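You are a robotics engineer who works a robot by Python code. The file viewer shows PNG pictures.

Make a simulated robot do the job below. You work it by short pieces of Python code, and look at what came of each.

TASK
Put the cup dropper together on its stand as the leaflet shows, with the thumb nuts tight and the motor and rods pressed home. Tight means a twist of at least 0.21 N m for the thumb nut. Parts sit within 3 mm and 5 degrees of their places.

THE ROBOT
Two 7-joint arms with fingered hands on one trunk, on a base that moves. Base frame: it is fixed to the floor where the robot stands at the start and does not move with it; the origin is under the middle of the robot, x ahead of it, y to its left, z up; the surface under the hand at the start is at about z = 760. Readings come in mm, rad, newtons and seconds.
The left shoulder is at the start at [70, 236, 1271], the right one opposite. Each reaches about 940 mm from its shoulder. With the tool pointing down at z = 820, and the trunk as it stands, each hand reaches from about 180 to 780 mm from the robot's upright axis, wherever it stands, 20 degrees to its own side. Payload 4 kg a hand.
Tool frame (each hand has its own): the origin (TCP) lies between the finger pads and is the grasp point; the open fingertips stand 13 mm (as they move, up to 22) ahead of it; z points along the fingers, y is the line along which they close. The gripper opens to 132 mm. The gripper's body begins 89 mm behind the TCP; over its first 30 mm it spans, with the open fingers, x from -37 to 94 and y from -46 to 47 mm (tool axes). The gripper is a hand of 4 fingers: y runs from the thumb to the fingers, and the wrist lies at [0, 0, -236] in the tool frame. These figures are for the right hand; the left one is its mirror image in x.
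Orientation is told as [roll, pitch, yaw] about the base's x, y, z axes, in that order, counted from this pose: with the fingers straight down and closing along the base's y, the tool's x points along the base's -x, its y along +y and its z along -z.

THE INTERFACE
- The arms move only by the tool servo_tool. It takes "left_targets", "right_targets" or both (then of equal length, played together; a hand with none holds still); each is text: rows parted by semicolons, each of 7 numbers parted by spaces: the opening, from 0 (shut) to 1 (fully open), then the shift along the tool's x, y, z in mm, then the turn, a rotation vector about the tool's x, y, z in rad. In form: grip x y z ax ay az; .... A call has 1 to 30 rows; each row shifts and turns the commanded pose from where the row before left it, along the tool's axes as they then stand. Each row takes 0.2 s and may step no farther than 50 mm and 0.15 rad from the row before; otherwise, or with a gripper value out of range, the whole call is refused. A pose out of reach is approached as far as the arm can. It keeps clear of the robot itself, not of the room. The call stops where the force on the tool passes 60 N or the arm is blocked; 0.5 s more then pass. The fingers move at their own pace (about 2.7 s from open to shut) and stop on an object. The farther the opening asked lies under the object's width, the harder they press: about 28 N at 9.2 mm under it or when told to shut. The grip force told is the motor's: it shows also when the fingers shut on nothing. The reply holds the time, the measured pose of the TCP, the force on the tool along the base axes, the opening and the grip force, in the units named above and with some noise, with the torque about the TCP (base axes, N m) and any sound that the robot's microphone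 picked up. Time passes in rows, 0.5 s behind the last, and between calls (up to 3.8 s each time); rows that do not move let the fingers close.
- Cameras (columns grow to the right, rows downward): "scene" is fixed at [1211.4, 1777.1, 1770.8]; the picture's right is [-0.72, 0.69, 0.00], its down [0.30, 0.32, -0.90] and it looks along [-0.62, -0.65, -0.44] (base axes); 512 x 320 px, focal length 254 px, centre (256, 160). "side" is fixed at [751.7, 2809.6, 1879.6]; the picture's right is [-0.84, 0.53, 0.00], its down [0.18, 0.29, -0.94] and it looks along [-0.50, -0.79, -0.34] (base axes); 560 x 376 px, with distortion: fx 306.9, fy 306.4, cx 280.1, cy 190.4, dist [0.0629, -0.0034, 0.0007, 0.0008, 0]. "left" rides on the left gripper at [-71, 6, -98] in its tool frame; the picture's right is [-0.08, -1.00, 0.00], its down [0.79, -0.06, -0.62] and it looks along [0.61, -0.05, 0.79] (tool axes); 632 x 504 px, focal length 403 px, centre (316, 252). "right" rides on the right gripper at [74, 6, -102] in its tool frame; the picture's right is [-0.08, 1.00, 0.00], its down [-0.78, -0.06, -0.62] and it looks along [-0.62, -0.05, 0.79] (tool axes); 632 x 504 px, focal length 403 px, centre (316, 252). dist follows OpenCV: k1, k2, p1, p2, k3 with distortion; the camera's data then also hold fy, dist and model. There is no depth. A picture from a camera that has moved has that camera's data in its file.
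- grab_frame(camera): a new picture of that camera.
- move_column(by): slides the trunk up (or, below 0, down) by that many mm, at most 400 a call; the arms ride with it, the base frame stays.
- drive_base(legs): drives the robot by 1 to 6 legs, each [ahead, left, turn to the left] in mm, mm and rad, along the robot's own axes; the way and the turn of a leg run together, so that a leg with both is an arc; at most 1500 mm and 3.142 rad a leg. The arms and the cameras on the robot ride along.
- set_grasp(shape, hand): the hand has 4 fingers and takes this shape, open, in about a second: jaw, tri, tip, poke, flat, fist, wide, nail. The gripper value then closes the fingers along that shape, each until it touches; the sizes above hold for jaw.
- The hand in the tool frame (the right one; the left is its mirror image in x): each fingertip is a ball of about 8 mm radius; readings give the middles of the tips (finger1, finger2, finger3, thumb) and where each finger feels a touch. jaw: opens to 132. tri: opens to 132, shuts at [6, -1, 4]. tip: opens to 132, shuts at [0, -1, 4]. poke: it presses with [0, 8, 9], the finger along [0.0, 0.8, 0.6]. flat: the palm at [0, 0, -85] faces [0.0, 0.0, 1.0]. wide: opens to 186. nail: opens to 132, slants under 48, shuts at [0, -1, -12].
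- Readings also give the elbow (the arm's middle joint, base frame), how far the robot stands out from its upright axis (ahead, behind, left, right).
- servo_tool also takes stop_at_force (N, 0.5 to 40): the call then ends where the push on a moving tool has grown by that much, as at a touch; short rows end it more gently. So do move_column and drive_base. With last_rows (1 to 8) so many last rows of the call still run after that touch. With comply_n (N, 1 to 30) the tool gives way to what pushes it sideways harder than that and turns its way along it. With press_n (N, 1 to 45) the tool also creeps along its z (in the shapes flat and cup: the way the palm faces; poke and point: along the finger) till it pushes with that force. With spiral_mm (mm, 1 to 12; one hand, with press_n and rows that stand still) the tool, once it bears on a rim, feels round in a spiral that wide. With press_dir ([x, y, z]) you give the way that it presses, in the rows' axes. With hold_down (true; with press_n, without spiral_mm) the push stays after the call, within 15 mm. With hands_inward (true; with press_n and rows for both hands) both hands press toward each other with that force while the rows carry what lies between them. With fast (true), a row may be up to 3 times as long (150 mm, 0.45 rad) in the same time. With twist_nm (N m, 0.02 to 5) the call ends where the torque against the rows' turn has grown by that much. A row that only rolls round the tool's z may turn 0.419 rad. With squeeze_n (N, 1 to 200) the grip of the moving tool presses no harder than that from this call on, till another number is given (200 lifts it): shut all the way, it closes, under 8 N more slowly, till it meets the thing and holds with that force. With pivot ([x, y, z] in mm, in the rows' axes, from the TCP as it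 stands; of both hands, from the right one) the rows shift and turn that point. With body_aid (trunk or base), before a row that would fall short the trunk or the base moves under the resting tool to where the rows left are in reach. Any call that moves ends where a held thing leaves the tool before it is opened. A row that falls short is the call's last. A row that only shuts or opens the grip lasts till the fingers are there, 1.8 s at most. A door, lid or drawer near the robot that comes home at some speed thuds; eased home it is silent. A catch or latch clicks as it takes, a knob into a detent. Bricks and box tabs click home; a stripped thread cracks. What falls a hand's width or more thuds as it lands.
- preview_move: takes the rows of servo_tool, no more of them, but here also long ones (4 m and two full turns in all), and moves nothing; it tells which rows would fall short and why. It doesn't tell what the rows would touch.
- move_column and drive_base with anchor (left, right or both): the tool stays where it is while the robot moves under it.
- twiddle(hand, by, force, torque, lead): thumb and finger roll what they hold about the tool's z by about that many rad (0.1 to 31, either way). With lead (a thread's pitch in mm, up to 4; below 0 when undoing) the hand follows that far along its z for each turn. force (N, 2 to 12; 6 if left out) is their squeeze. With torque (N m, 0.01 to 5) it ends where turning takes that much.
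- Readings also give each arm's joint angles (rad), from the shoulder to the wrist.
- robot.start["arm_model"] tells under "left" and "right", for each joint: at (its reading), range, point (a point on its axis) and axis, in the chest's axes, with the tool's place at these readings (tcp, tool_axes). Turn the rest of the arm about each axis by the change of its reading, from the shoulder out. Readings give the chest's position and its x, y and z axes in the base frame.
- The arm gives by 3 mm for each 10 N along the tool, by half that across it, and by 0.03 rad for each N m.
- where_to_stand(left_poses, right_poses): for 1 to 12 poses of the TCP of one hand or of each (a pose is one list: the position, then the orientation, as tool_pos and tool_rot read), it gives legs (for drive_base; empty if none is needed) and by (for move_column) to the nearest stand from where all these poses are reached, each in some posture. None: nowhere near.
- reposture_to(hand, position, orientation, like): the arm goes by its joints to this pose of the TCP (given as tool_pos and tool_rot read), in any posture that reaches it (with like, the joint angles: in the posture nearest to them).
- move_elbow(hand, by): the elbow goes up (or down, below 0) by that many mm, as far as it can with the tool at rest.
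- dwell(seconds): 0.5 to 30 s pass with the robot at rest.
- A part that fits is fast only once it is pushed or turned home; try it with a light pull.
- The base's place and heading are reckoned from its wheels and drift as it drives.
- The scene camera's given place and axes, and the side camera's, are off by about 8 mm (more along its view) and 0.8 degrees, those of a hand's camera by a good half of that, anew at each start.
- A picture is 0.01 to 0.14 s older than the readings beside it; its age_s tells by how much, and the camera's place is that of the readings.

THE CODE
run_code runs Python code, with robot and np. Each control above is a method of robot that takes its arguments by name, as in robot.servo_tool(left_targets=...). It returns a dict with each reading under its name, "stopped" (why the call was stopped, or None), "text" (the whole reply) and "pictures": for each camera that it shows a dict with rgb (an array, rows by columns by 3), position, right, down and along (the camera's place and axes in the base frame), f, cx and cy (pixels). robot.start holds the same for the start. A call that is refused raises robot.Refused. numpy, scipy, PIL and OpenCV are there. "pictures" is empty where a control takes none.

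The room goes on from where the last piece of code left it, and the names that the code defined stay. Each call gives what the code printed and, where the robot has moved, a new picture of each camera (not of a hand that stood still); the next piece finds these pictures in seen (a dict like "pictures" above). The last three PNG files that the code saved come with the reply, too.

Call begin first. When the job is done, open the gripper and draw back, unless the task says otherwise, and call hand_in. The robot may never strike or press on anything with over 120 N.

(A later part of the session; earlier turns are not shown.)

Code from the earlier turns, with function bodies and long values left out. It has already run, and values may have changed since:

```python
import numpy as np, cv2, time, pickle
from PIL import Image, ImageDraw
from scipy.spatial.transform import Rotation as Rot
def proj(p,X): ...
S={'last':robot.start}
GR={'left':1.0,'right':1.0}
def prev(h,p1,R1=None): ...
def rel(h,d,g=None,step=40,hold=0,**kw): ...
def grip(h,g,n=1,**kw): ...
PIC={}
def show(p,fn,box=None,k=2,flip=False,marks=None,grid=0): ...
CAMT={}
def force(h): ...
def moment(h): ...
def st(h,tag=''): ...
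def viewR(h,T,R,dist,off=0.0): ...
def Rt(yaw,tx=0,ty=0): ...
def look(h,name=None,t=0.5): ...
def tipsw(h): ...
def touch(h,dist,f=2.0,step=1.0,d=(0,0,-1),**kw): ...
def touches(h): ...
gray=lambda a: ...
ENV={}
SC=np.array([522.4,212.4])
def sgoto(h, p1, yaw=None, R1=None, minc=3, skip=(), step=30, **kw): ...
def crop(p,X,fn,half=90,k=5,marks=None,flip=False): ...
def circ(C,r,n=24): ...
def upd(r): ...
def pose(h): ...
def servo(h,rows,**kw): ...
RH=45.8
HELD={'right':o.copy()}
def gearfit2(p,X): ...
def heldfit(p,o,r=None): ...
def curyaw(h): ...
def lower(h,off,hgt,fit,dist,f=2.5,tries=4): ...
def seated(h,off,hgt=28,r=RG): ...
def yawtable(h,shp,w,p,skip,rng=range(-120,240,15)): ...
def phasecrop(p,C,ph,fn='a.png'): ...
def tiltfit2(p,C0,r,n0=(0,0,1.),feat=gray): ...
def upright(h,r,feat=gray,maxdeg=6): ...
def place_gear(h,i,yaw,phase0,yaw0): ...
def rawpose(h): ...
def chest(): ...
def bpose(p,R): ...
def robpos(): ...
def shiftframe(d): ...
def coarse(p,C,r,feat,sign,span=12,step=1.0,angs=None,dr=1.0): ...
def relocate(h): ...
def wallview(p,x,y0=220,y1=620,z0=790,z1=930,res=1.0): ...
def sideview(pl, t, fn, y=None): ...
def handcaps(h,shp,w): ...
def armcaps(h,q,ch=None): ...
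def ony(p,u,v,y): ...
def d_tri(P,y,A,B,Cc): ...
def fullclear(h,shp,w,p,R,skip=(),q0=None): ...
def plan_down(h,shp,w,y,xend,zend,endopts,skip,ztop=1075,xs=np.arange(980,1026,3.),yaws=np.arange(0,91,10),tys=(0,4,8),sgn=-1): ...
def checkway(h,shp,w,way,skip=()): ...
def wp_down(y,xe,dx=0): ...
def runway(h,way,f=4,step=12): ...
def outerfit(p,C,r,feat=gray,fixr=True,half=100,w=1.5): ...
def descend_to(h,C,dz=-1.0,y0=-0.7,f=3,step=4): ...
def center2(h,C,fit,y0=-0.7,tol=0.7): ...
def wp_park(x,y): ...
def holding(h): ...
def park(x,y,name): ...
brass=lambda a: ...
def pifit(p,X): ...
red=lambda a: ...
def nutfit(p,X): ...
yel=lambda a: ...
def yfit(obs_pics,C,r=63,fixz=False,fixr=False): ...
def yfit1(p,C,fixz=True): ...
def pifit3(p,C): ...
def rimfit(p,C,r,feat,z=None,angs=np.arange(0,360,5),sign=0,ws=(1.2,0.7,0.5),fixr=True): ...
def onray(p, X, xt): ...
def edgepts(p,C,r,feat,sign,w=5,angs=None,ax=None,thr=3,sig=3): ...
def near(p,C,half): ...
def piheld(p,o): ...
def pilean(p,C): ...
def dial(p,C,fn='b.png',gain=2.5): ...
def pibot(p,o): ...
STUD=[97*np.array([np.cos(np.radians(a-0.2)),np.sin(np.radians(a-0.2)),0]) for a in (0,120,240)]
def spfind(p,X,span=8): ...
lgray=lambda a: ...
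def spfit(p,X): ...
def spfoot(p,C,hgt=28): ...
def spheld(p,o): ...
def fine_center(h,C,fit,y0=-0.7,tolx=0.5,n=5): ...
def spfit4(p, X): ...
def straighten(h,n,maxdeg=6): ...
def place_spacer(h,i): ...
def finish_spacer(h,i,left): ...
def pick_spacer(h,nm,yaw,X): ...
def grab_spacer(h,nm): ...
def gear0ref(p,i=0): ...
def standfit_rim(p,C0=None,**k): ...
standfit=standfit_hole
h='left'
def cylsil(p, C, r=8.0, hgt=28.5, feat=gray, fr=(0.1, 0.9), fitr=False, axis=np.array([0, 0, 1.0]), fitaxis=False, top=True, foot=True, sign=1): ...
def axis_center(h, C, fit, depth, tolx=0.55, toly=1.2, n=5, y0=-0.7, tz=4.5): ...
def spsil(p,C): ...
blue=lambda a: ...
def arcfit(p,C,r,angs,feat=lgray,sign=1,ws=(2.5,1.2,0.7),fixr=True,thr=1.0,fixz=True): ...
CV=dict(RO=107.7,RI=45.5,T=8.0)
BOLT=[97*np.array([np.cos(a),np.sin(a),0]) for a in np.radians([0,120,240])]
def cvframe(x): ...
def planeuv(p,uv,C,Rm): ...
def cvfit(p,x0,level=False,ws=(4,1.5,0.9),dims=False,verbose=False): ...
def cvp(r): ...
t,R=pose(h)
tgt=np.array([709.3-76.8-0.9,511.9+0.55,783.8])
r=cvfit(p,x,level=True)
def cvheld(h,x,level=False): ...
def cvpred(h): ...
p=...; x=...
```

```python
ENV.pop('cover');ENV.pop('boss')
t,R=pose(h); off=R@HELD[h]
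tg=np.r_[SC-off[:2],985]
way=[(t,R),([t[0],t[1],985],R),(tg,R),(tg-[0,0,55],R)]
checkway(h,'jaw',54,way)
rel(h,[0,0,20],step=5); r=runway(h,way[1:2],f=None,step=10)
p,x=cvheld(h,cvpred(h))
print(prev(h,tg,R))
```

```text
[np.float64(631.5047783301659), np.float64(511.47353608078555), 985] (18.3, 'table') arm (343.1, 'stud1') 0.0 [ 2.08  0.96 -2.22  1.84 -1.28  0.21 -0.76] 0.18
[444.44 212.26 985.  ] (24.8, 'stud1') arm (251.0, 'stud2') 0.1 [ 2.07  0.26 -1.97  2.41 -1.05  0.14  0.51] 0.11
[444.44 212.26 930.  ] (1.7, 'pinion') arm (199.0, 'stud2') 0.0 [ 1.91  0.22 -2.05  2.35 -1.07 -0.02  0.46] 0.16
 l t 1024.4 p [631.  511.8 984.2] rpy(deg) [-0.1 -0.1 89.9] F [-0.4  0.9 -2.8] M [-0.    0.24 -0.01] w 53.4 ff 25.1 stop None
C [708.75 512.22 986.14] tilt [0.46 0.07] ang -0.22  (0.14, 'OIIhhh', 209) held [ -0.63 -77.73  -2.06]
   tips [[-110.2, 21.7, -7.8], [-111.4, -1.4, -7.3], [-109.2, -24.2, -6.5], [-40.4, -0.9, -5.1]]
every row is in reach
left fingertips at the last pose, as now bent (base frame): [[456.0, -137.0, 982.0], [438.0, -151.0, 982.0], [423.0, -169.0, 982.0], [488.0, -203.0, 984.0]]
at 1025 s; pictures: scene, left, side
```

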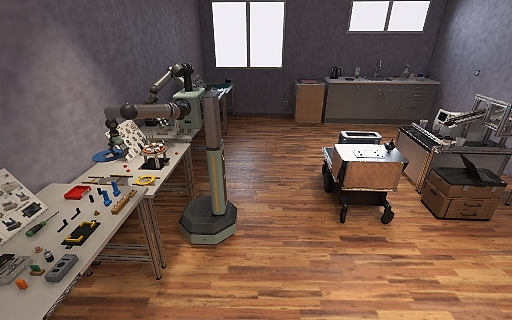

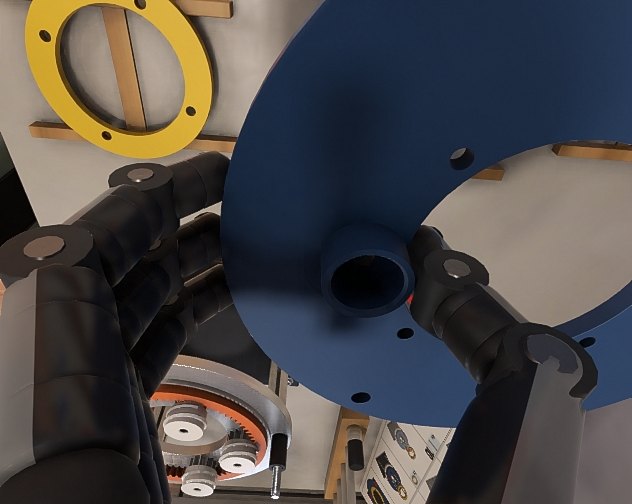

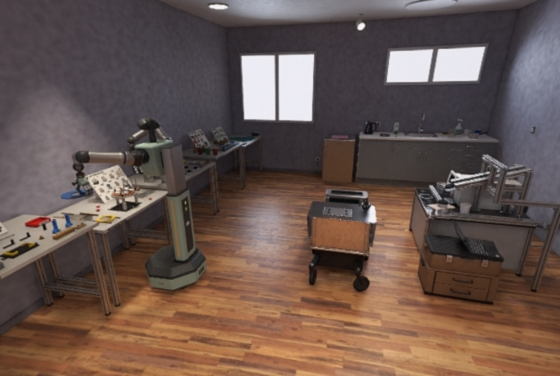

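```python
g='right'; grip(g,1.0,1)
for yw,ty in ((100,-15),(100,15),(110,-20)):
    R=Rt(yw,0,ty); t=viewR(g,[530,200,935],R,290,off=-0.05); print(yw,ty,t,t+R@CAMT[g][0],fullclear(g,'tip',132,t,R))
```

```text
100 -15 [ 546.58   76.02 1042.15] [ 555.72  -21.31 1120.64] ((100.3, 'stud2'), (315.0, 'stud2'), np.float64(0.0), np.float64(0.32))
100 15 [ 534.37  145.27 1090.28] [ 534.43   99.45 1206.97] ((130.7, 'stud2'), (345.9, 'stud2'), np.float64(0.0), np.float64(0.35))
110 -20 [ 570.89   72.46 1030.85] [ 599.    -27.89 1100.55] ((104.5, 'stud2'), (316.9, 'rod0'), np.float64(0.0), np.float64(0.42))
at 1027 s; pictures: scene, right, side
```

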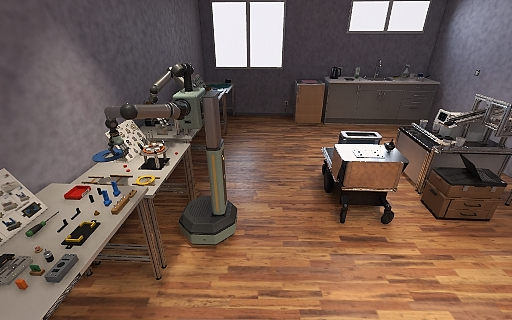

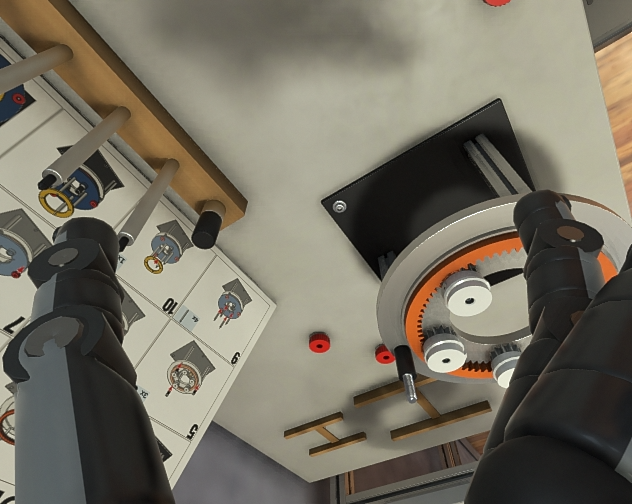

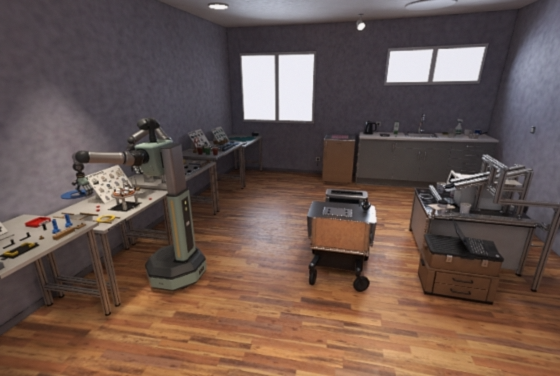

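```python
R=Rt(108,0,-15); t=viewR(g,[527,195,935],R,290,off=-0.05); print(t)
sgoto(g,t,R1=R,step=20); q=look(g,'stR')
Cs,e,m=standfit(q); print(Cs,e,m)
print(arcfit(q,Cs,107.3,np.arange(0,360,3),feat=gray,sign=0,ws=(2,1,0.7),fixr=False))
show(q,'a.png',k=2,marks=proj(q,np.vstack([circ(Cs,RH,24)]+[circ(Cs+s+[0,0,52.5],3,6) for s in STUD])))
ims=[]
for i in range(3):
    crop(q,Cs+STUD[i]+[0,0,45],'b.png',half=22,k=9,marks=np.vstack([circ(Cs+STUD[i]+[0,0,52.5],3,8),circ(Cs+STUD[i]+[0,0,29.3],8,8)])); ims.append(np.array(Image.open('b.png').convert('RGB'))[:330,:390])
Image.fromarray(np.hstack(ims)).save('b.png')
```

```text
[ 560.67   74.54 1042.15]
[522.28 211.77 894.5 ] 0.1506850390419352 68
(array([522.44, 211.84, 894.5 ]), np.float64(107.492129807286), np.float64(0.1722426586994743), 100)
at 1030 s; pictures: scene, right, side, a.png, b.png
```

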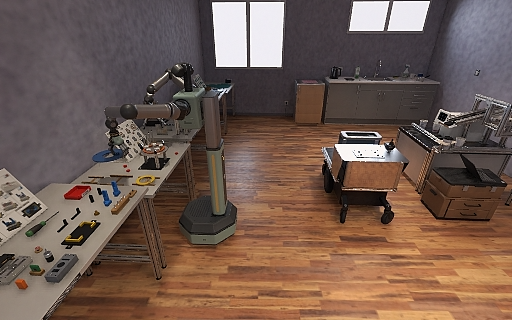

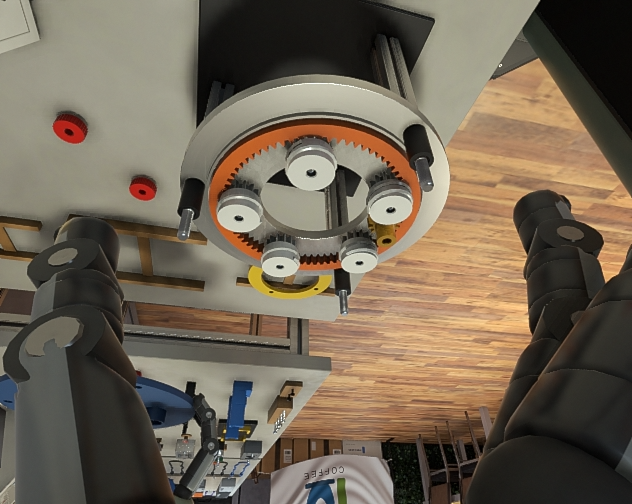

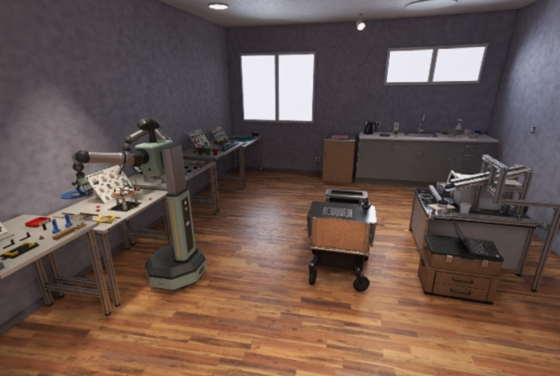

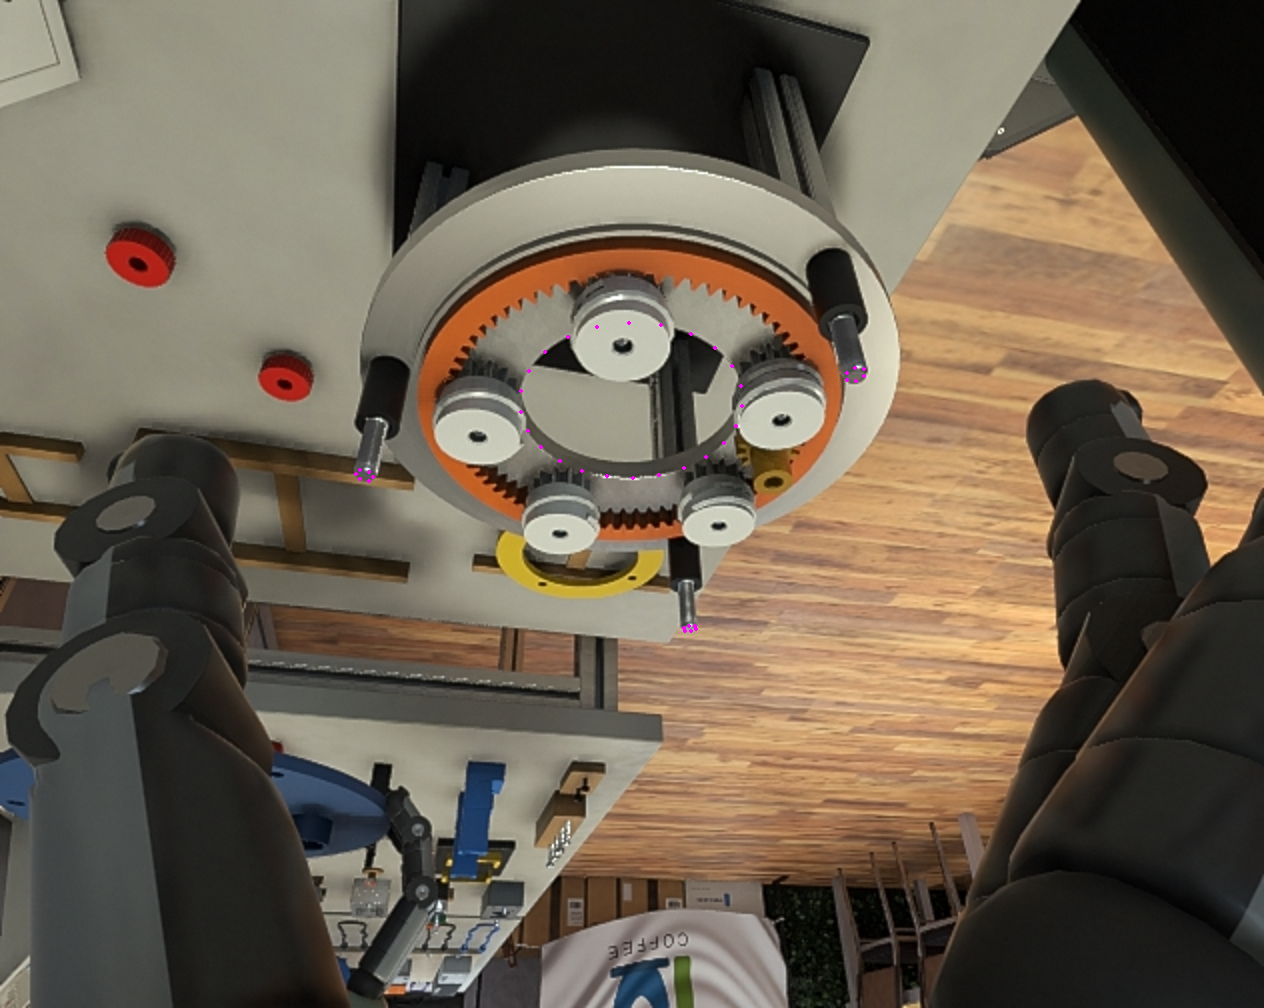

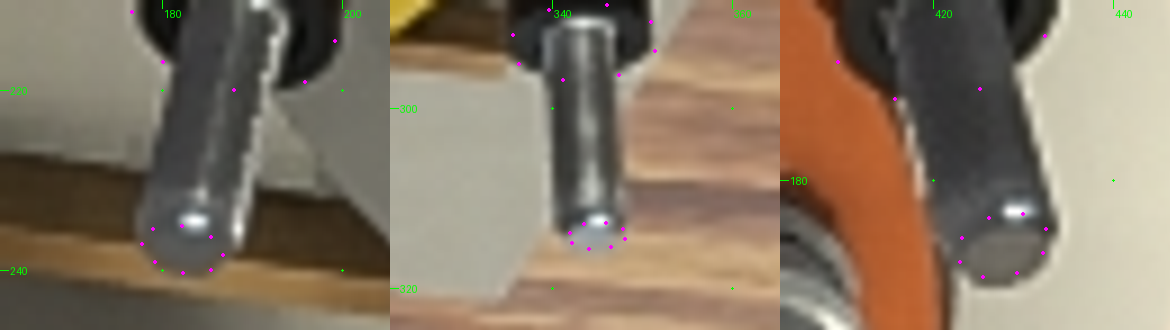

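```python
t,R=pose(h); off=R@HELD[h]; tg=np.r_[SC-off[:2],985]
r=runway(h,[(tg,R)],f=None,step=12); r=runway(h,[(tg-[0,0,18],R)],f=3,step=4)
p,x=cvheld(h,cvpred(h))
def platefit(q,Cs0):
    # near side of the plate's top rim, height as first seen
    C,rr,e,n=arcfit(q,Cs0,107.45,near(q,Cs0,70),feat=gray,sign=0,ws=(2.5,1,0.7)); return C,e,n
q=look(g); rr=cvfit(q,x,ws=(5,2.5,1.5,0.9),verbose=True); print('right sees',cvp(rr))
print(platefit(PIC['stR'],Cs),platefit(q,Cs)); print(q['position']-PIC['stR']['position'])
C,Rm=cvframe(rr[0]); show(q,'a.png',k=2,marks=proj(q,np.vstack([circ(Cs,107.45,36)]+[circ(C+Rm@b,4.6,6) for b in BOLT]))); show(p,'b.png',k=2)
```

```text
l t 1036.8 p [443.7 212.6 984.6] rpy(deg) [-0.1 -0.2 89.9] F [ 0.1  0.4 -2.1] M [0.02 0.19 0.03] w 52.9 ff 25.1 stop None
 l t 1038.3 p [445.4 212.  968.3] rpy(deg) [-0.1 -0.3 89.9] F [-0.6  0.6 -3.6] M [ 0.07  0.24 -0.03] w 52.9 ff 24.8 stop None
C [524.14 212.26 970.63] tilt [0.26 0.41] ang -0.26  (0.13, 'OIIhhh', 214) held [ -0.51 -78.48  -1.62]
   tips [[-111.0, 21.8, -7.8], [-112.1, -1.3, -7.4], [-109.9, -24.1, -6.7], [-41.1, -0.8, -4.9]]
    O [0 0 0] 74 107.69
    O [ 0.  0. -8.] 53 107.46
    I [0 0 0] 74 45.99
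    I [ 0.  0. -8.] 9 46.08
    h [97.  0.  0.] 30 4.39
    h [-48.5 -84.    0. ] 30 4.43
    h [37.5 37.5  0. ] 28 3.2
    h [-37.5 -37.5   0. ] 30 3.21
    h [ 37.5 -37.5   0. ] 30 3.25
right sees C [523.64 212.9  969.31] tilt [0.18 0.78] ang -0.50  (0.19, 'OOIIhhhhh', 358)
(array([522.52, 211.79, 894.5 ]), np.float64(0.12991581566458876), 34) (array([521.89, 213.2 , 894.5 ]), np.float64(0.08734811748702498), 36)
[-0.12 -0.56 -0.17]
at 1039 s; pictures: scene, left, side, a.png, b.png
```

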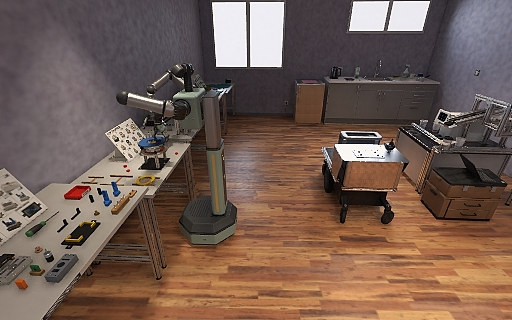

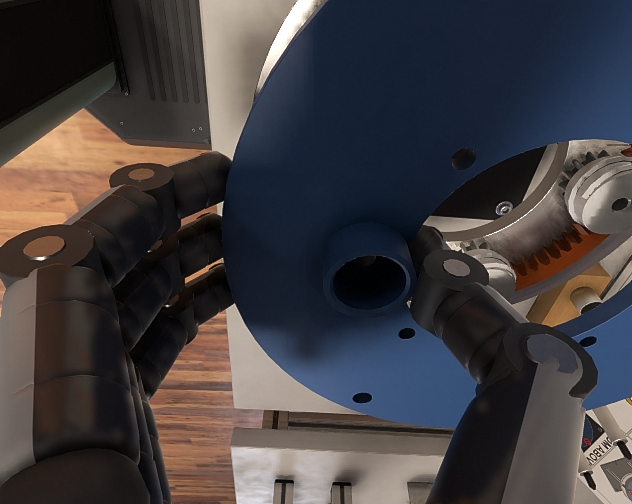

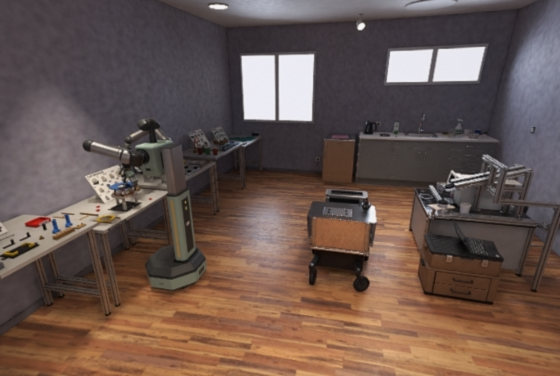

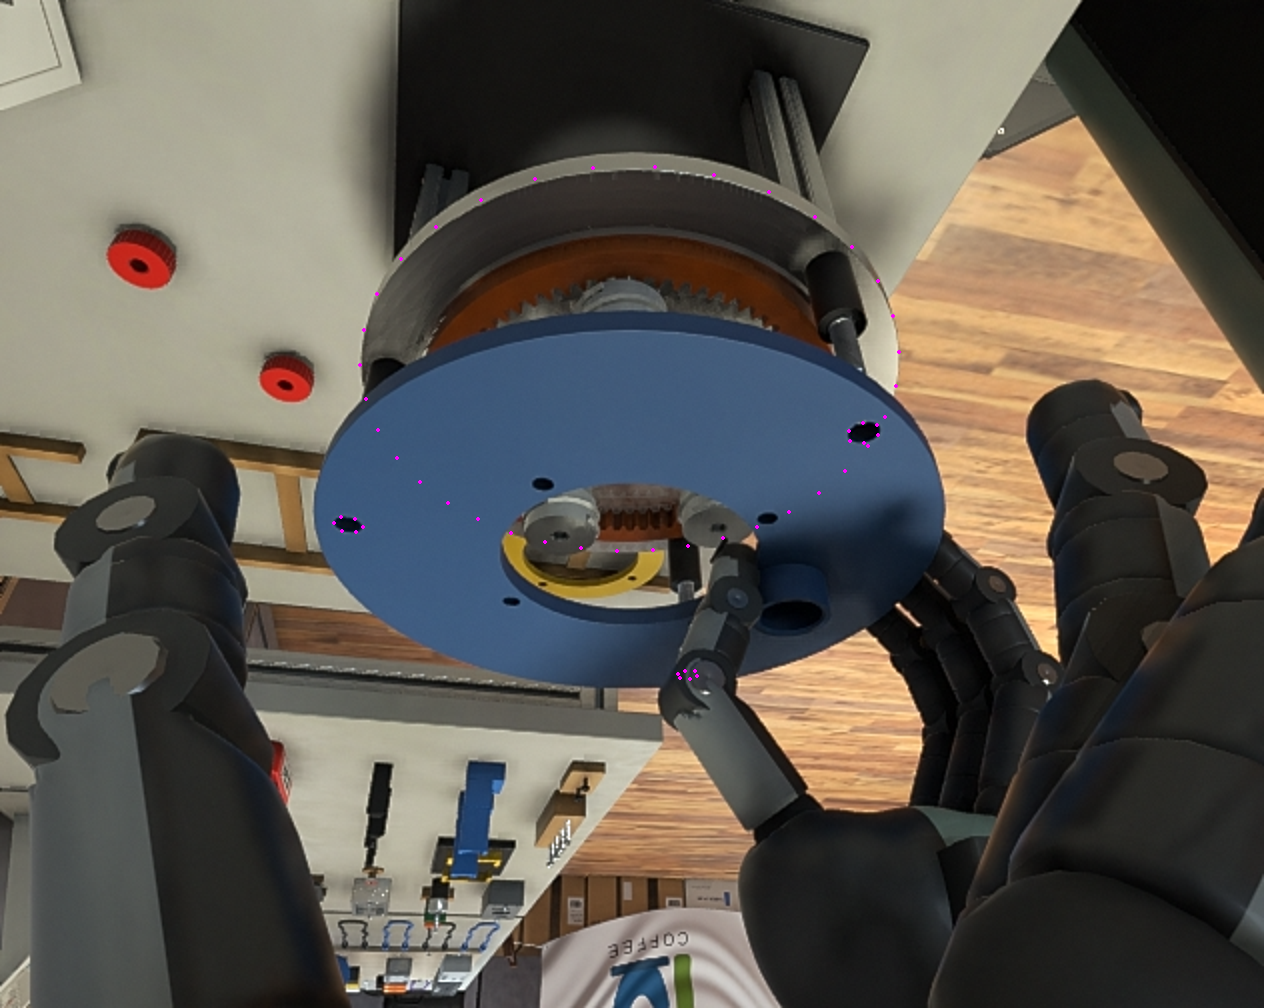

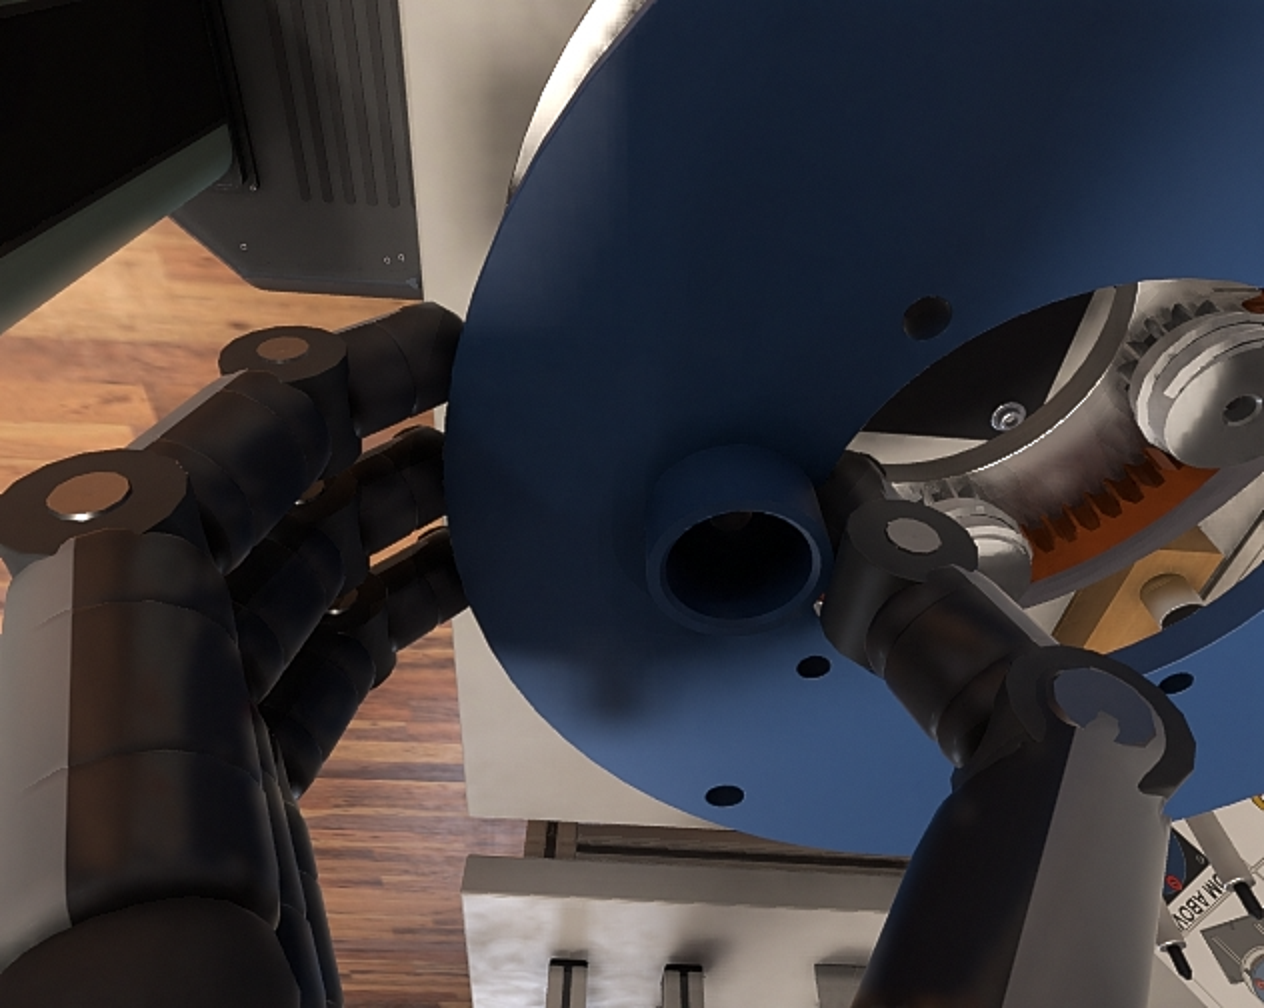

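```python
def platefit(q,Cs0,half=84):
    C,rr,e,n=arcfit(q,Cs0,107.45,near(q,Cs0,half)[::1],feat=gray,sign=0,ws=(2.5,1.2,0.7,0.6),fixz=False); return C,e,n
P0=platefit(PIC['stR'],Cs); print(P0,platefit(q,Cs))
def spac(q,Cs,i):
    # black top face of a spacer
    C,rr,e,n=arcfit(q,Cs+STUD[i]+[0,0,29.3],8,near(q,Cs+STUD[i],110),feat=lgray,sign=1,ws=(2,1,0.7)); return C-Cs-STUD[i],e,n
print(spac(PIC['stR'],P0[0],2),spac(q,platefit(q,Cs)[0],2))
def relcover(q,x):
    Pc=platefit(q,Cs)[0]; rr=cvfit(q,x,ws=(4,2.0,1.2,0.9)); d=Pc-rr[0][:3]
    print('  plate',Pc,'cover',cvp(rr),'d',d[:2],'gap to stud tops %.1f'%(-d[2]-8-53)); return d,rr[0]
d,xr=relcover(q,x)
```

```text
(array([522.41, 211.86, 894.37]), np.float64(0.15271613417190366), 40) (array([521.89, 213.01, 894.9 ]), np.float64(0.11873506393794742), 41)
(array([ 0.49, -1.27, 29.3 ]), np.float64(0.19747491702274012), 41) (array([ 0.8 , -1.85, 29.3 ]), np.float64(0.26915277995997755), 41)
  plate [521.89 213.01 894.9 ] cover C [523.64 212.88 969.32] tilt [0.19 0.78] ang -0.50  (0.19, 'OOIIhhhhh', 359) d [-1.75  0.12] gap to stud tops 13.4
at 1039 s; pictures: none, as the robot has not moved
```

```python
def trim(h,rv_deg):
    t,R=pose(h); return servo(h,[[GR[h],0,0,0,*(R.T@np.radians(rv_deg))]],pivot=list(map(float,HELD[h])))
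trim(h,[-0.2,-0.55,0.2]); rel(h,[d[0],d[1],-9],step=3,hold=1)
for it in range(4):
    p,x=cvheld(h,cvpred(h)); q=look(g); d,xr=relcover(q,x)
    if np.hypot(*d[:2])<0.55: break
    rel(h,[d[0]*0.9,d[1]*0.9,0],hold=1)
st(h); crop(q,np.r_[SC,940]+[0,-60,0],'a.png',half=160,k=4)
```

```text
C [522.05 212.62 962.07] tilt [-0.18 -0.07] ang -0.22  (0.12, 'OIIhhh', 218) held [ -0.51 -78.46  -1.56]
   tips [[-110.9, 21.8, -7.9], [-112.1, -1.3, -7.4], [-109.9, -24.1, -6.7], [-41.1, -0.8, -4.8]]
  plate [521.96 212.77 894.77] cover C [522.18 213.99 960.9 ] tilt [-0.4   0.32] ang -0.36  (0.2, 'OOIIhhhhh', 366) d [-0.22 -1.22] gap to stud tops 5.1
C [522.03 211.63 962.44] tilt [-0.21 -0.06] ang -0.25  (0.12, 'OIIhhh', 217) held [ -0.52 -78.49  -1.53]
   tips [[-111.0, 21.8, -7.8], [-112.1, -1.3, -7.4], [-109.9, -24.1, -6.7], [-41.1, -0.8, -4.8]]
  plate [521.86 212.98 894.85] cover C [522.24 212.5  960.96] tilt [-0.25  0.58] ang -0.23  (0.18, 'OOIIhhhhh', 369) d [-0.37  0.48] gap to stud tops 5.1
C [521.61 212.29 963.03] tilt [-0.2  -0.08] ang -0.21  (0.13, 'OIIhhh', 218) held [ -0.51 -78.44  -1.53]
   tips [[-110.9, 21.9, -7.8], [-112.1, -1.2, -7.4], [-109.8, -24.0, -6.7], [-41.1, -0.8, -4.8]]
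  plate [521.82 213.12 894.78] cover C [521.34 213.37 962.1 ] tilt [-0.32  0.33] ang -0.44  (0.2, 'OOIIhhhhh', 361) d [ 0.47 -0.25] gap to stud tops 6.3
 l t 1045.2 p [443.2 211.9 960.7] rpy(deg) [-0.6  0.2 89.9] F [-0.1 -0.4 -2.6] M [-0.01  0.25 -0.01] w 52.9 ff 24.9 stop None
at 1045 s; pictures: scene, left, side, a.png
```

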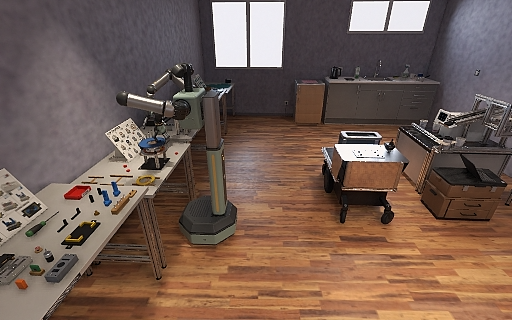

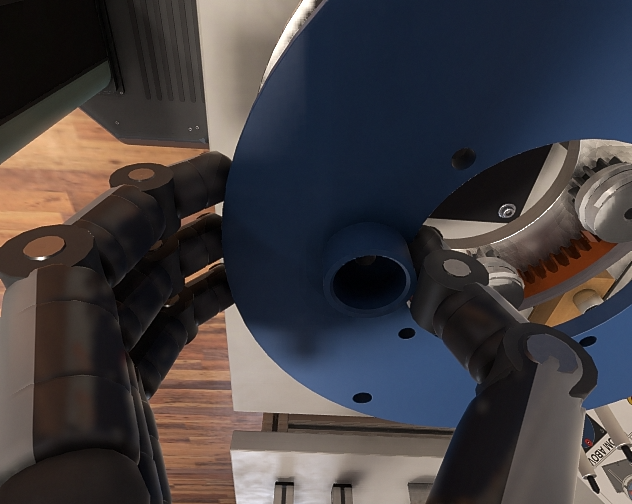

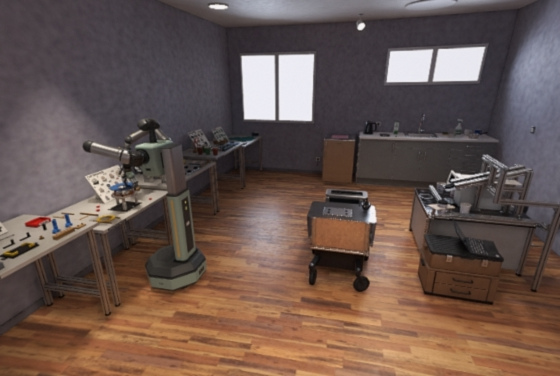

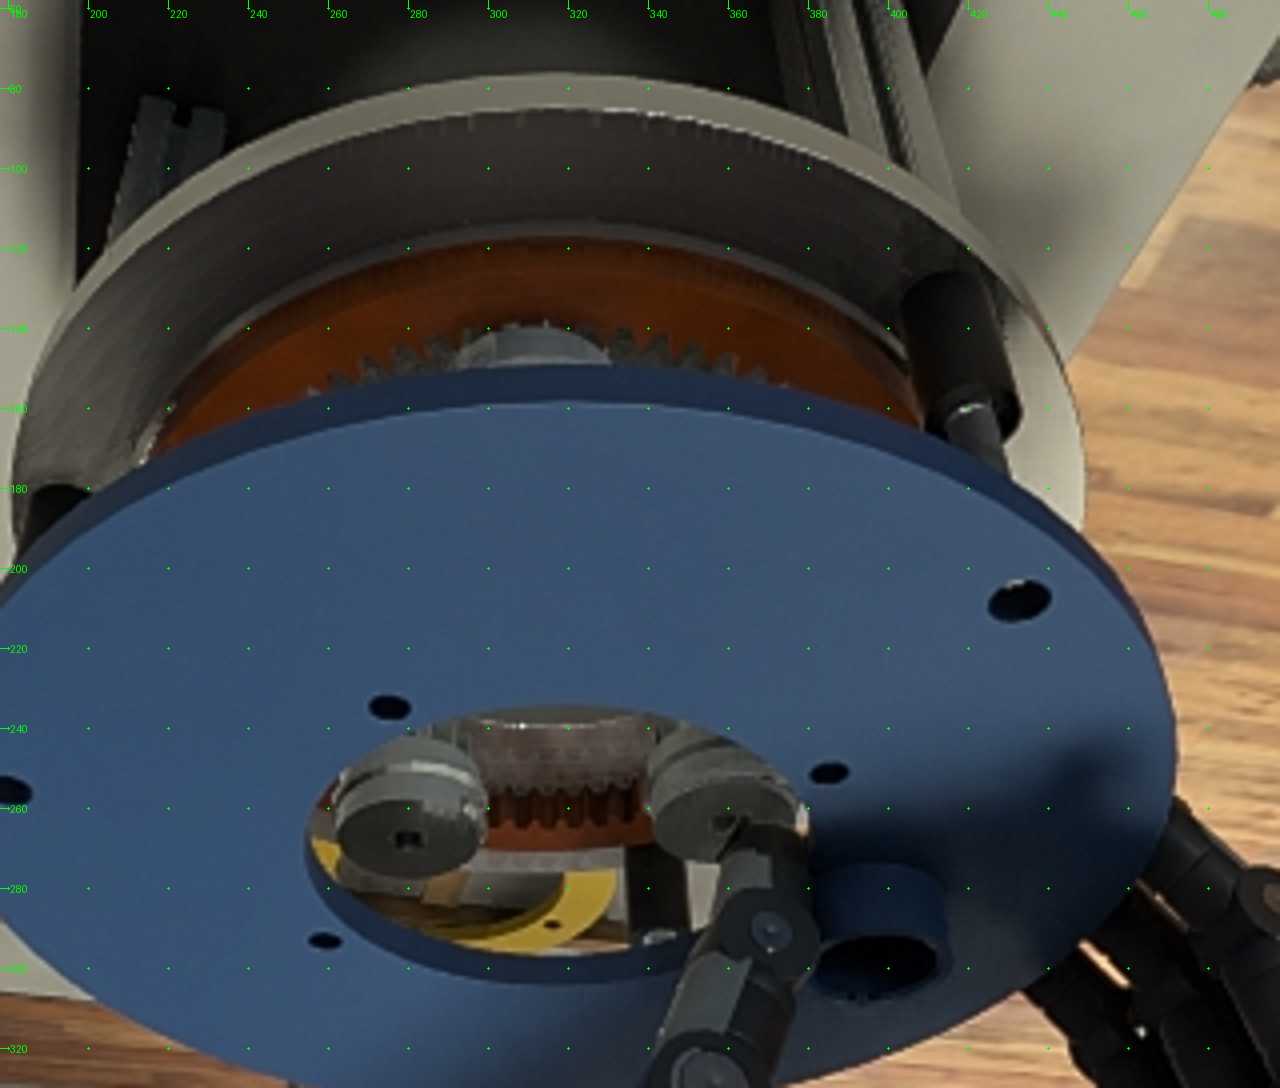

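```python
r=touch(h,16,f=2.5,step=1.0); st(h)
p,x=cvheld(h,cvpred(h)); q=look(g); d,xr=relcover(q,x)
crop(q,np.r_[SC,940],'a.png',half=165,k=4)
```

```text
STOP: stopped in row 10 (left hand): the force on the tool changed by as muc
 l t 1047.7 p [442.7 209.9 954.7] rpy(deg) [-0.9  0.2 89.9] F [ 0.2 -0.6 -2.4] M [-0.02  0.14  0.01] w 52.9 ff 25.2 stop stopped in row 10 (left hand): the force on the tool changed by as much as was asked; the commanded pose now lies on the row's line, as far along as the tool got
C [521.16 210.22 957.86] tilt [-0.01 -0.7 ] ang -0.18  (0.11, 'OIIhhh', 217) held [ -0.62 -78.44  -2.04]
   tips [[-110.9, 21.8, -7.7], [-112.1, -1.3, -7.2], [-109.9, -24.1, -6.4], [-41.1, -0.9, -5.1]]
  plate [521.9  213.12 894.86] cover C [521.5  211.27 955.25] tilt [-0.   0.2] ang -0.21  (0.2, 'OOIIhhhhh', 375) d [0.4  1.85] gap to stud tops -0.6
at 1049 s; pictures: scene, left, side, a.png
```

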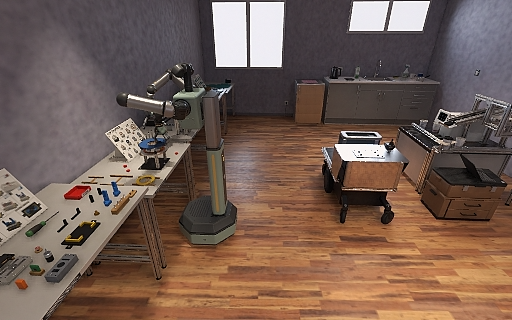

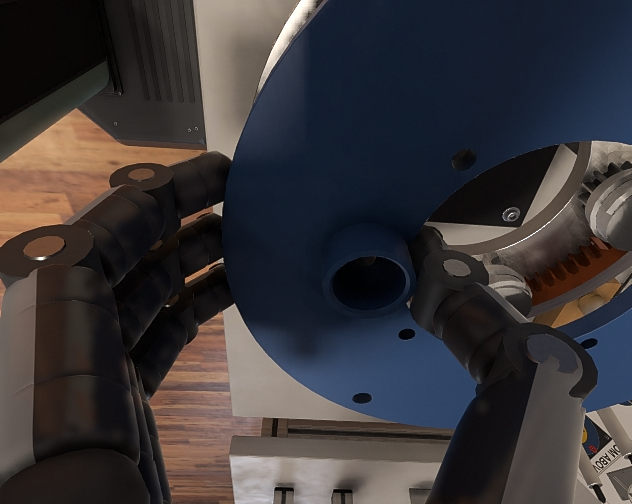

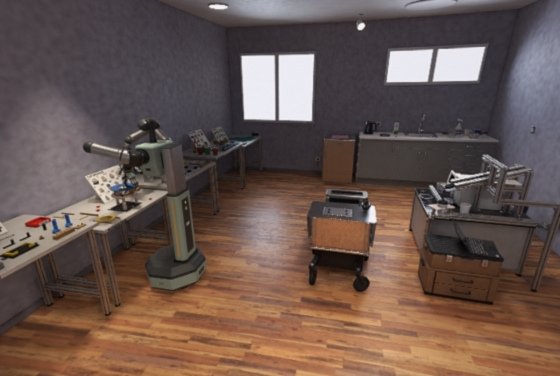

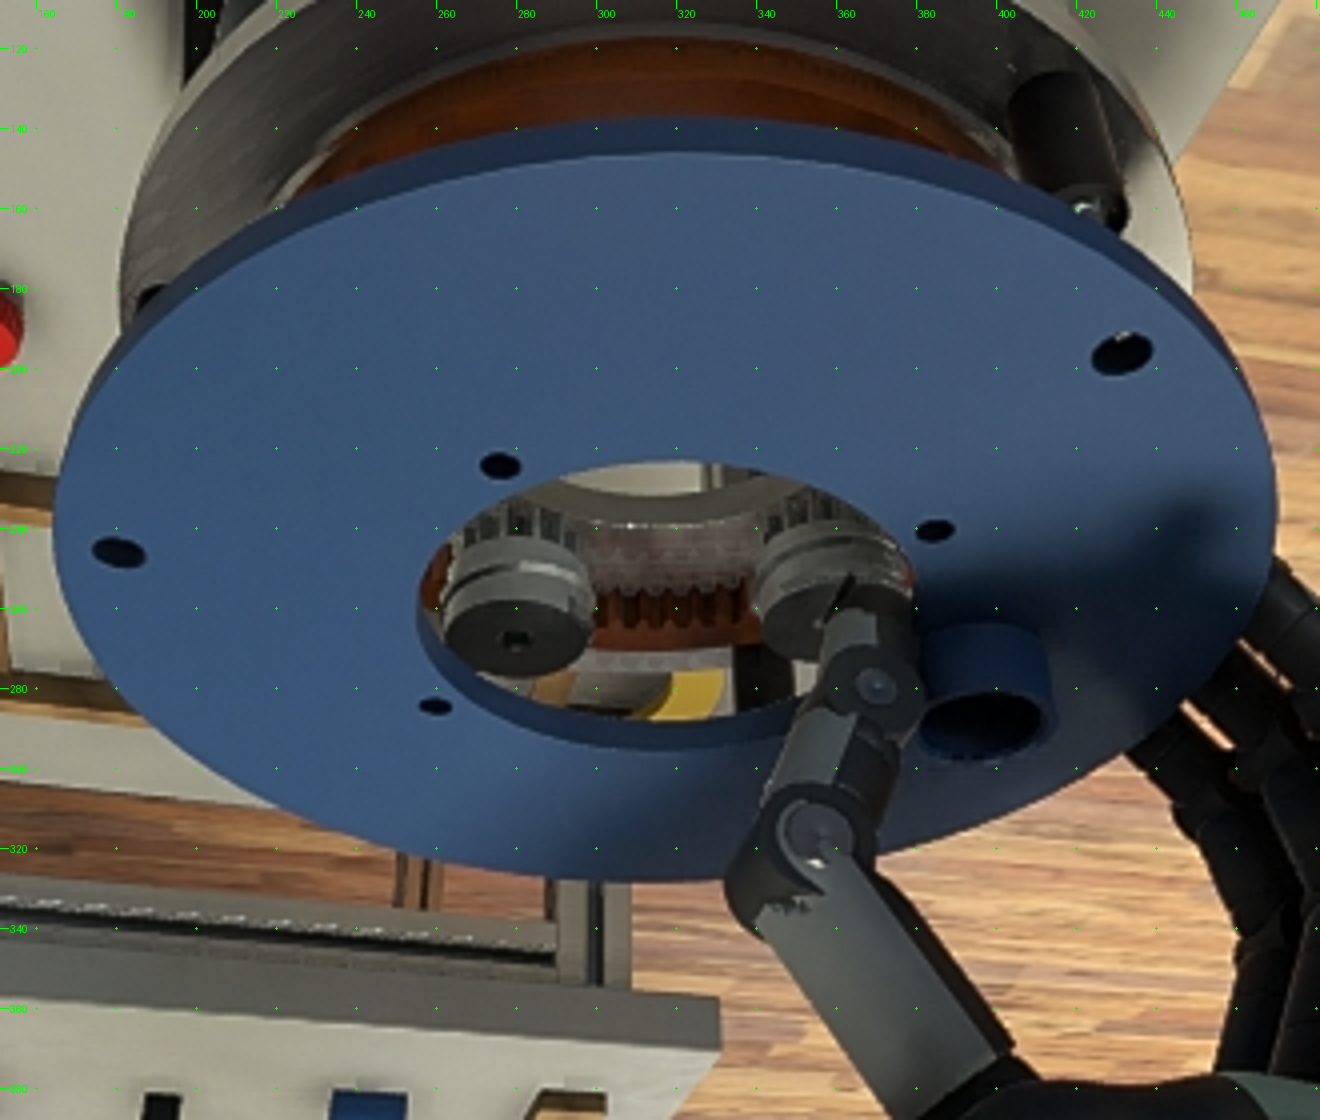

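```python
for it in range(3):
    rel(h,[d[0],d[1],0.3 if it==0 else 0],hold=1); q=look(g); d,xr=relcover(q,xr); st(h)
    if np.hypot(*d[:2])<0.6: break
r=touch(h,8,f=2.5,step=1.0); st(h)
p,x=cvheld(h,cvpred(h)); q=look(g); d,xr=relcover(q,x)
crop(q,np.r_[SC,940],'a.png',half=165,k=4)
```

```text
plate [521.9  213.02 894.86] cover C [522.28 213.3  954.52] tilt [-0.24  0.47] ang -0.32  (0.21, 'OOIIhhhhh', 367) d [-0.38 -0.28] gap to stud tops -1.3
 l t 1049.6 p [443.4 212.1 954.8] rpy(deg) [-0.3  0.2 90. ] F [-0.9  0.3 -1.9] M [-0.01  0.18  0.02] w 52.9 ff 25.4 stop None
  STOP: stopped in row 2 (left hand): the force on the tool changed by as much
 l t 1050.6 p [444.  211.3 953.5] rpy(deg) [-0.3  0.2 90. ] F [-0.6  0.8 -1.8] M [0.03 0.16 0.01] w 52.9 ff 24.8 stop stopped in row 2 (left hand): the force on the tool changed by as much as was asked; the commanded pose now lies on the row's line, as far along as the tool got
C [522.39 211.93 955.83] tilt [ 0.03 -0.01] ang -0.13  (0.12, 'OIIhhh', 218) held [ -0.66 -78.39  -1.87]
   tips [[-110.9, 21.8, -7.9], [-112.0, -1.3, -7.4], [-109.8, -24.1, -6.6], [-41.1, -0.9, -5.0]]
  plate [522.06 212.66 894.55] cover C [522.25 212.72 953.62] tilt [-0.08  0.58] ang -0.27  (0.2, 'OOIIhhhhh', 373) d [-0.2  -0.06] gap to stud tops -1.9
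at 1052 s; pictures: scene, side, a.png
```

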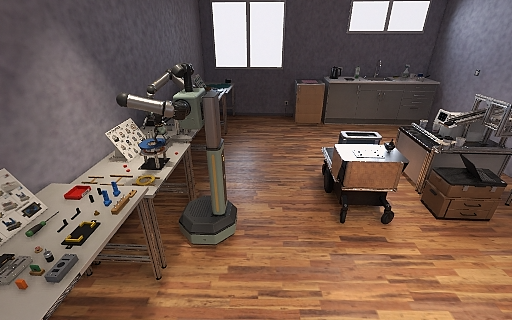

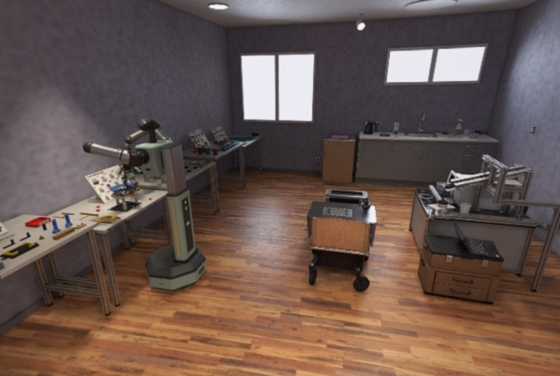

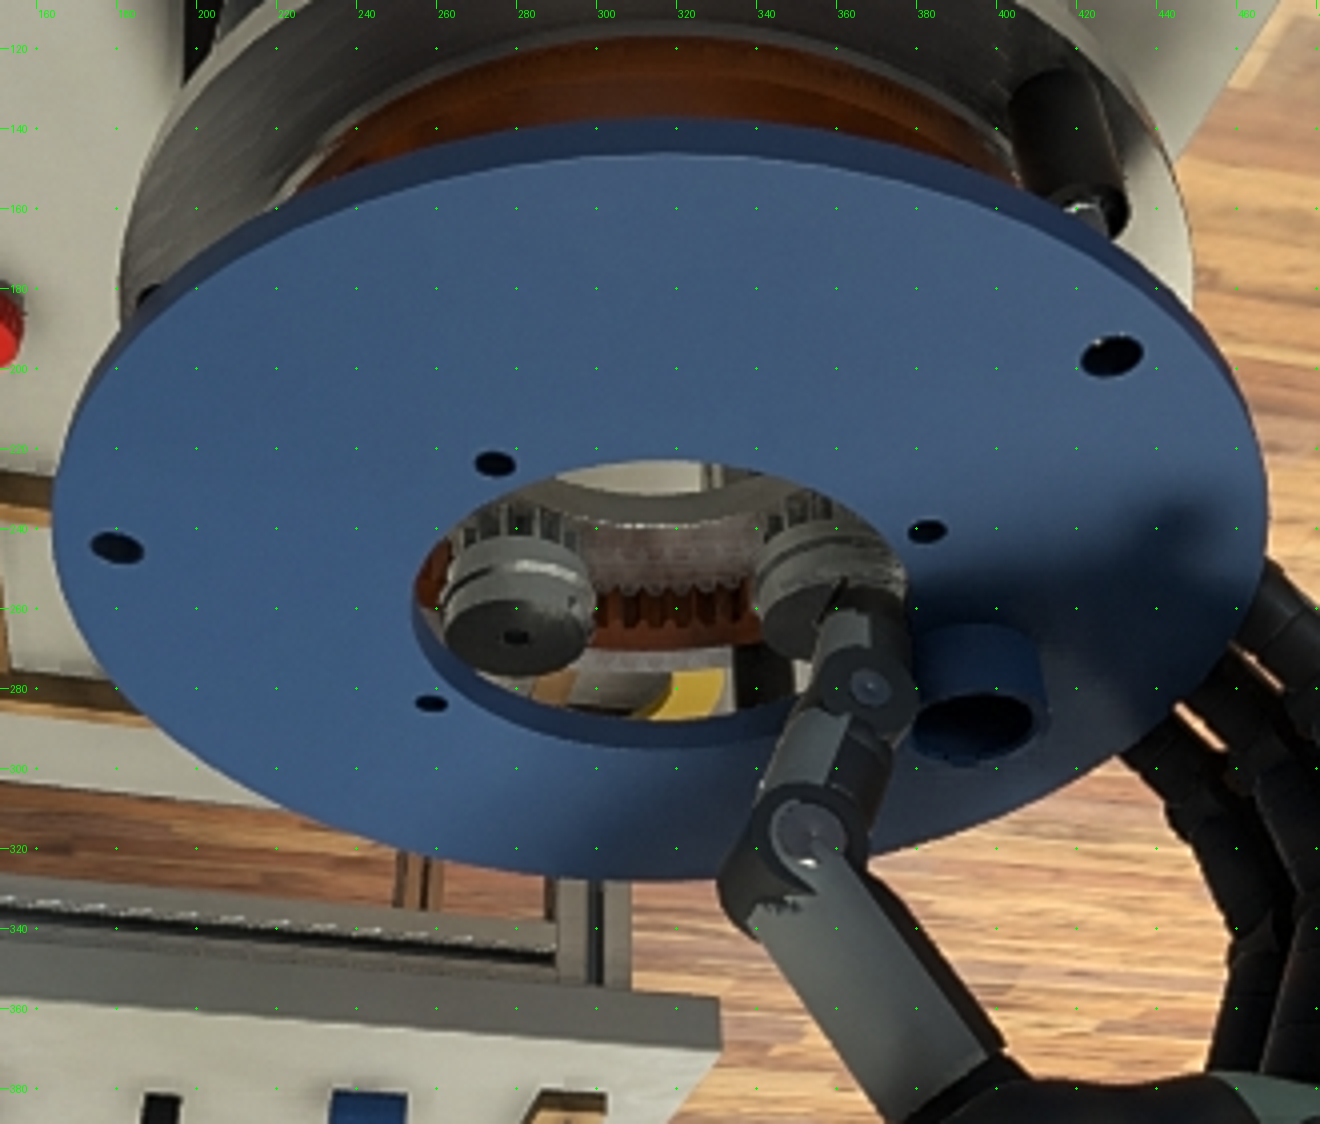

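```python
r=touch(h,6,f=4,step=1.0); st(h)
p,x=cvheld(h,cvpred(h)); q=look(g); d,xr=relcover(q,x); print(force(h),moment(h))
crop(q,np.r_[SC,940],'a.png',half=165,k=4)
```

```text
l t 1053.1 p [443.6 212.1 947.4] rpy(deg) [-0.3  0.2 89.7] F [-1.6  0.6 -2.6] M [ 0.01  0.21 -0.07] w 52.9 ff 24.8 stop None
C [521.99 212.5  949.79] tilt [-0.35 -0.03] ang -0.30  (0.12, 'OIIhhh', 208) held [ -0.57 -78.39  -1.77]
   tips [[-110.9, 21.7, -7.8], [-112.0, -1.4, -7.5], [-109.8, -24.2, -6.9], [-41.0, -0.9, -5.0]]
  plate [521.9  212.93 894.97] cover C [522.24 213.24 948.23] tilt [-0.46  0.81] ang -0.15  (0.2, 'OOIIhhhhh', 379) d [-0.34 -0.31] gap to stud tops -7.7
[-0.84 -0.44 -3.  ] [-0.01  0.22 -0.03]
at 1054 s; pictures: scene, left, side, a.png
```

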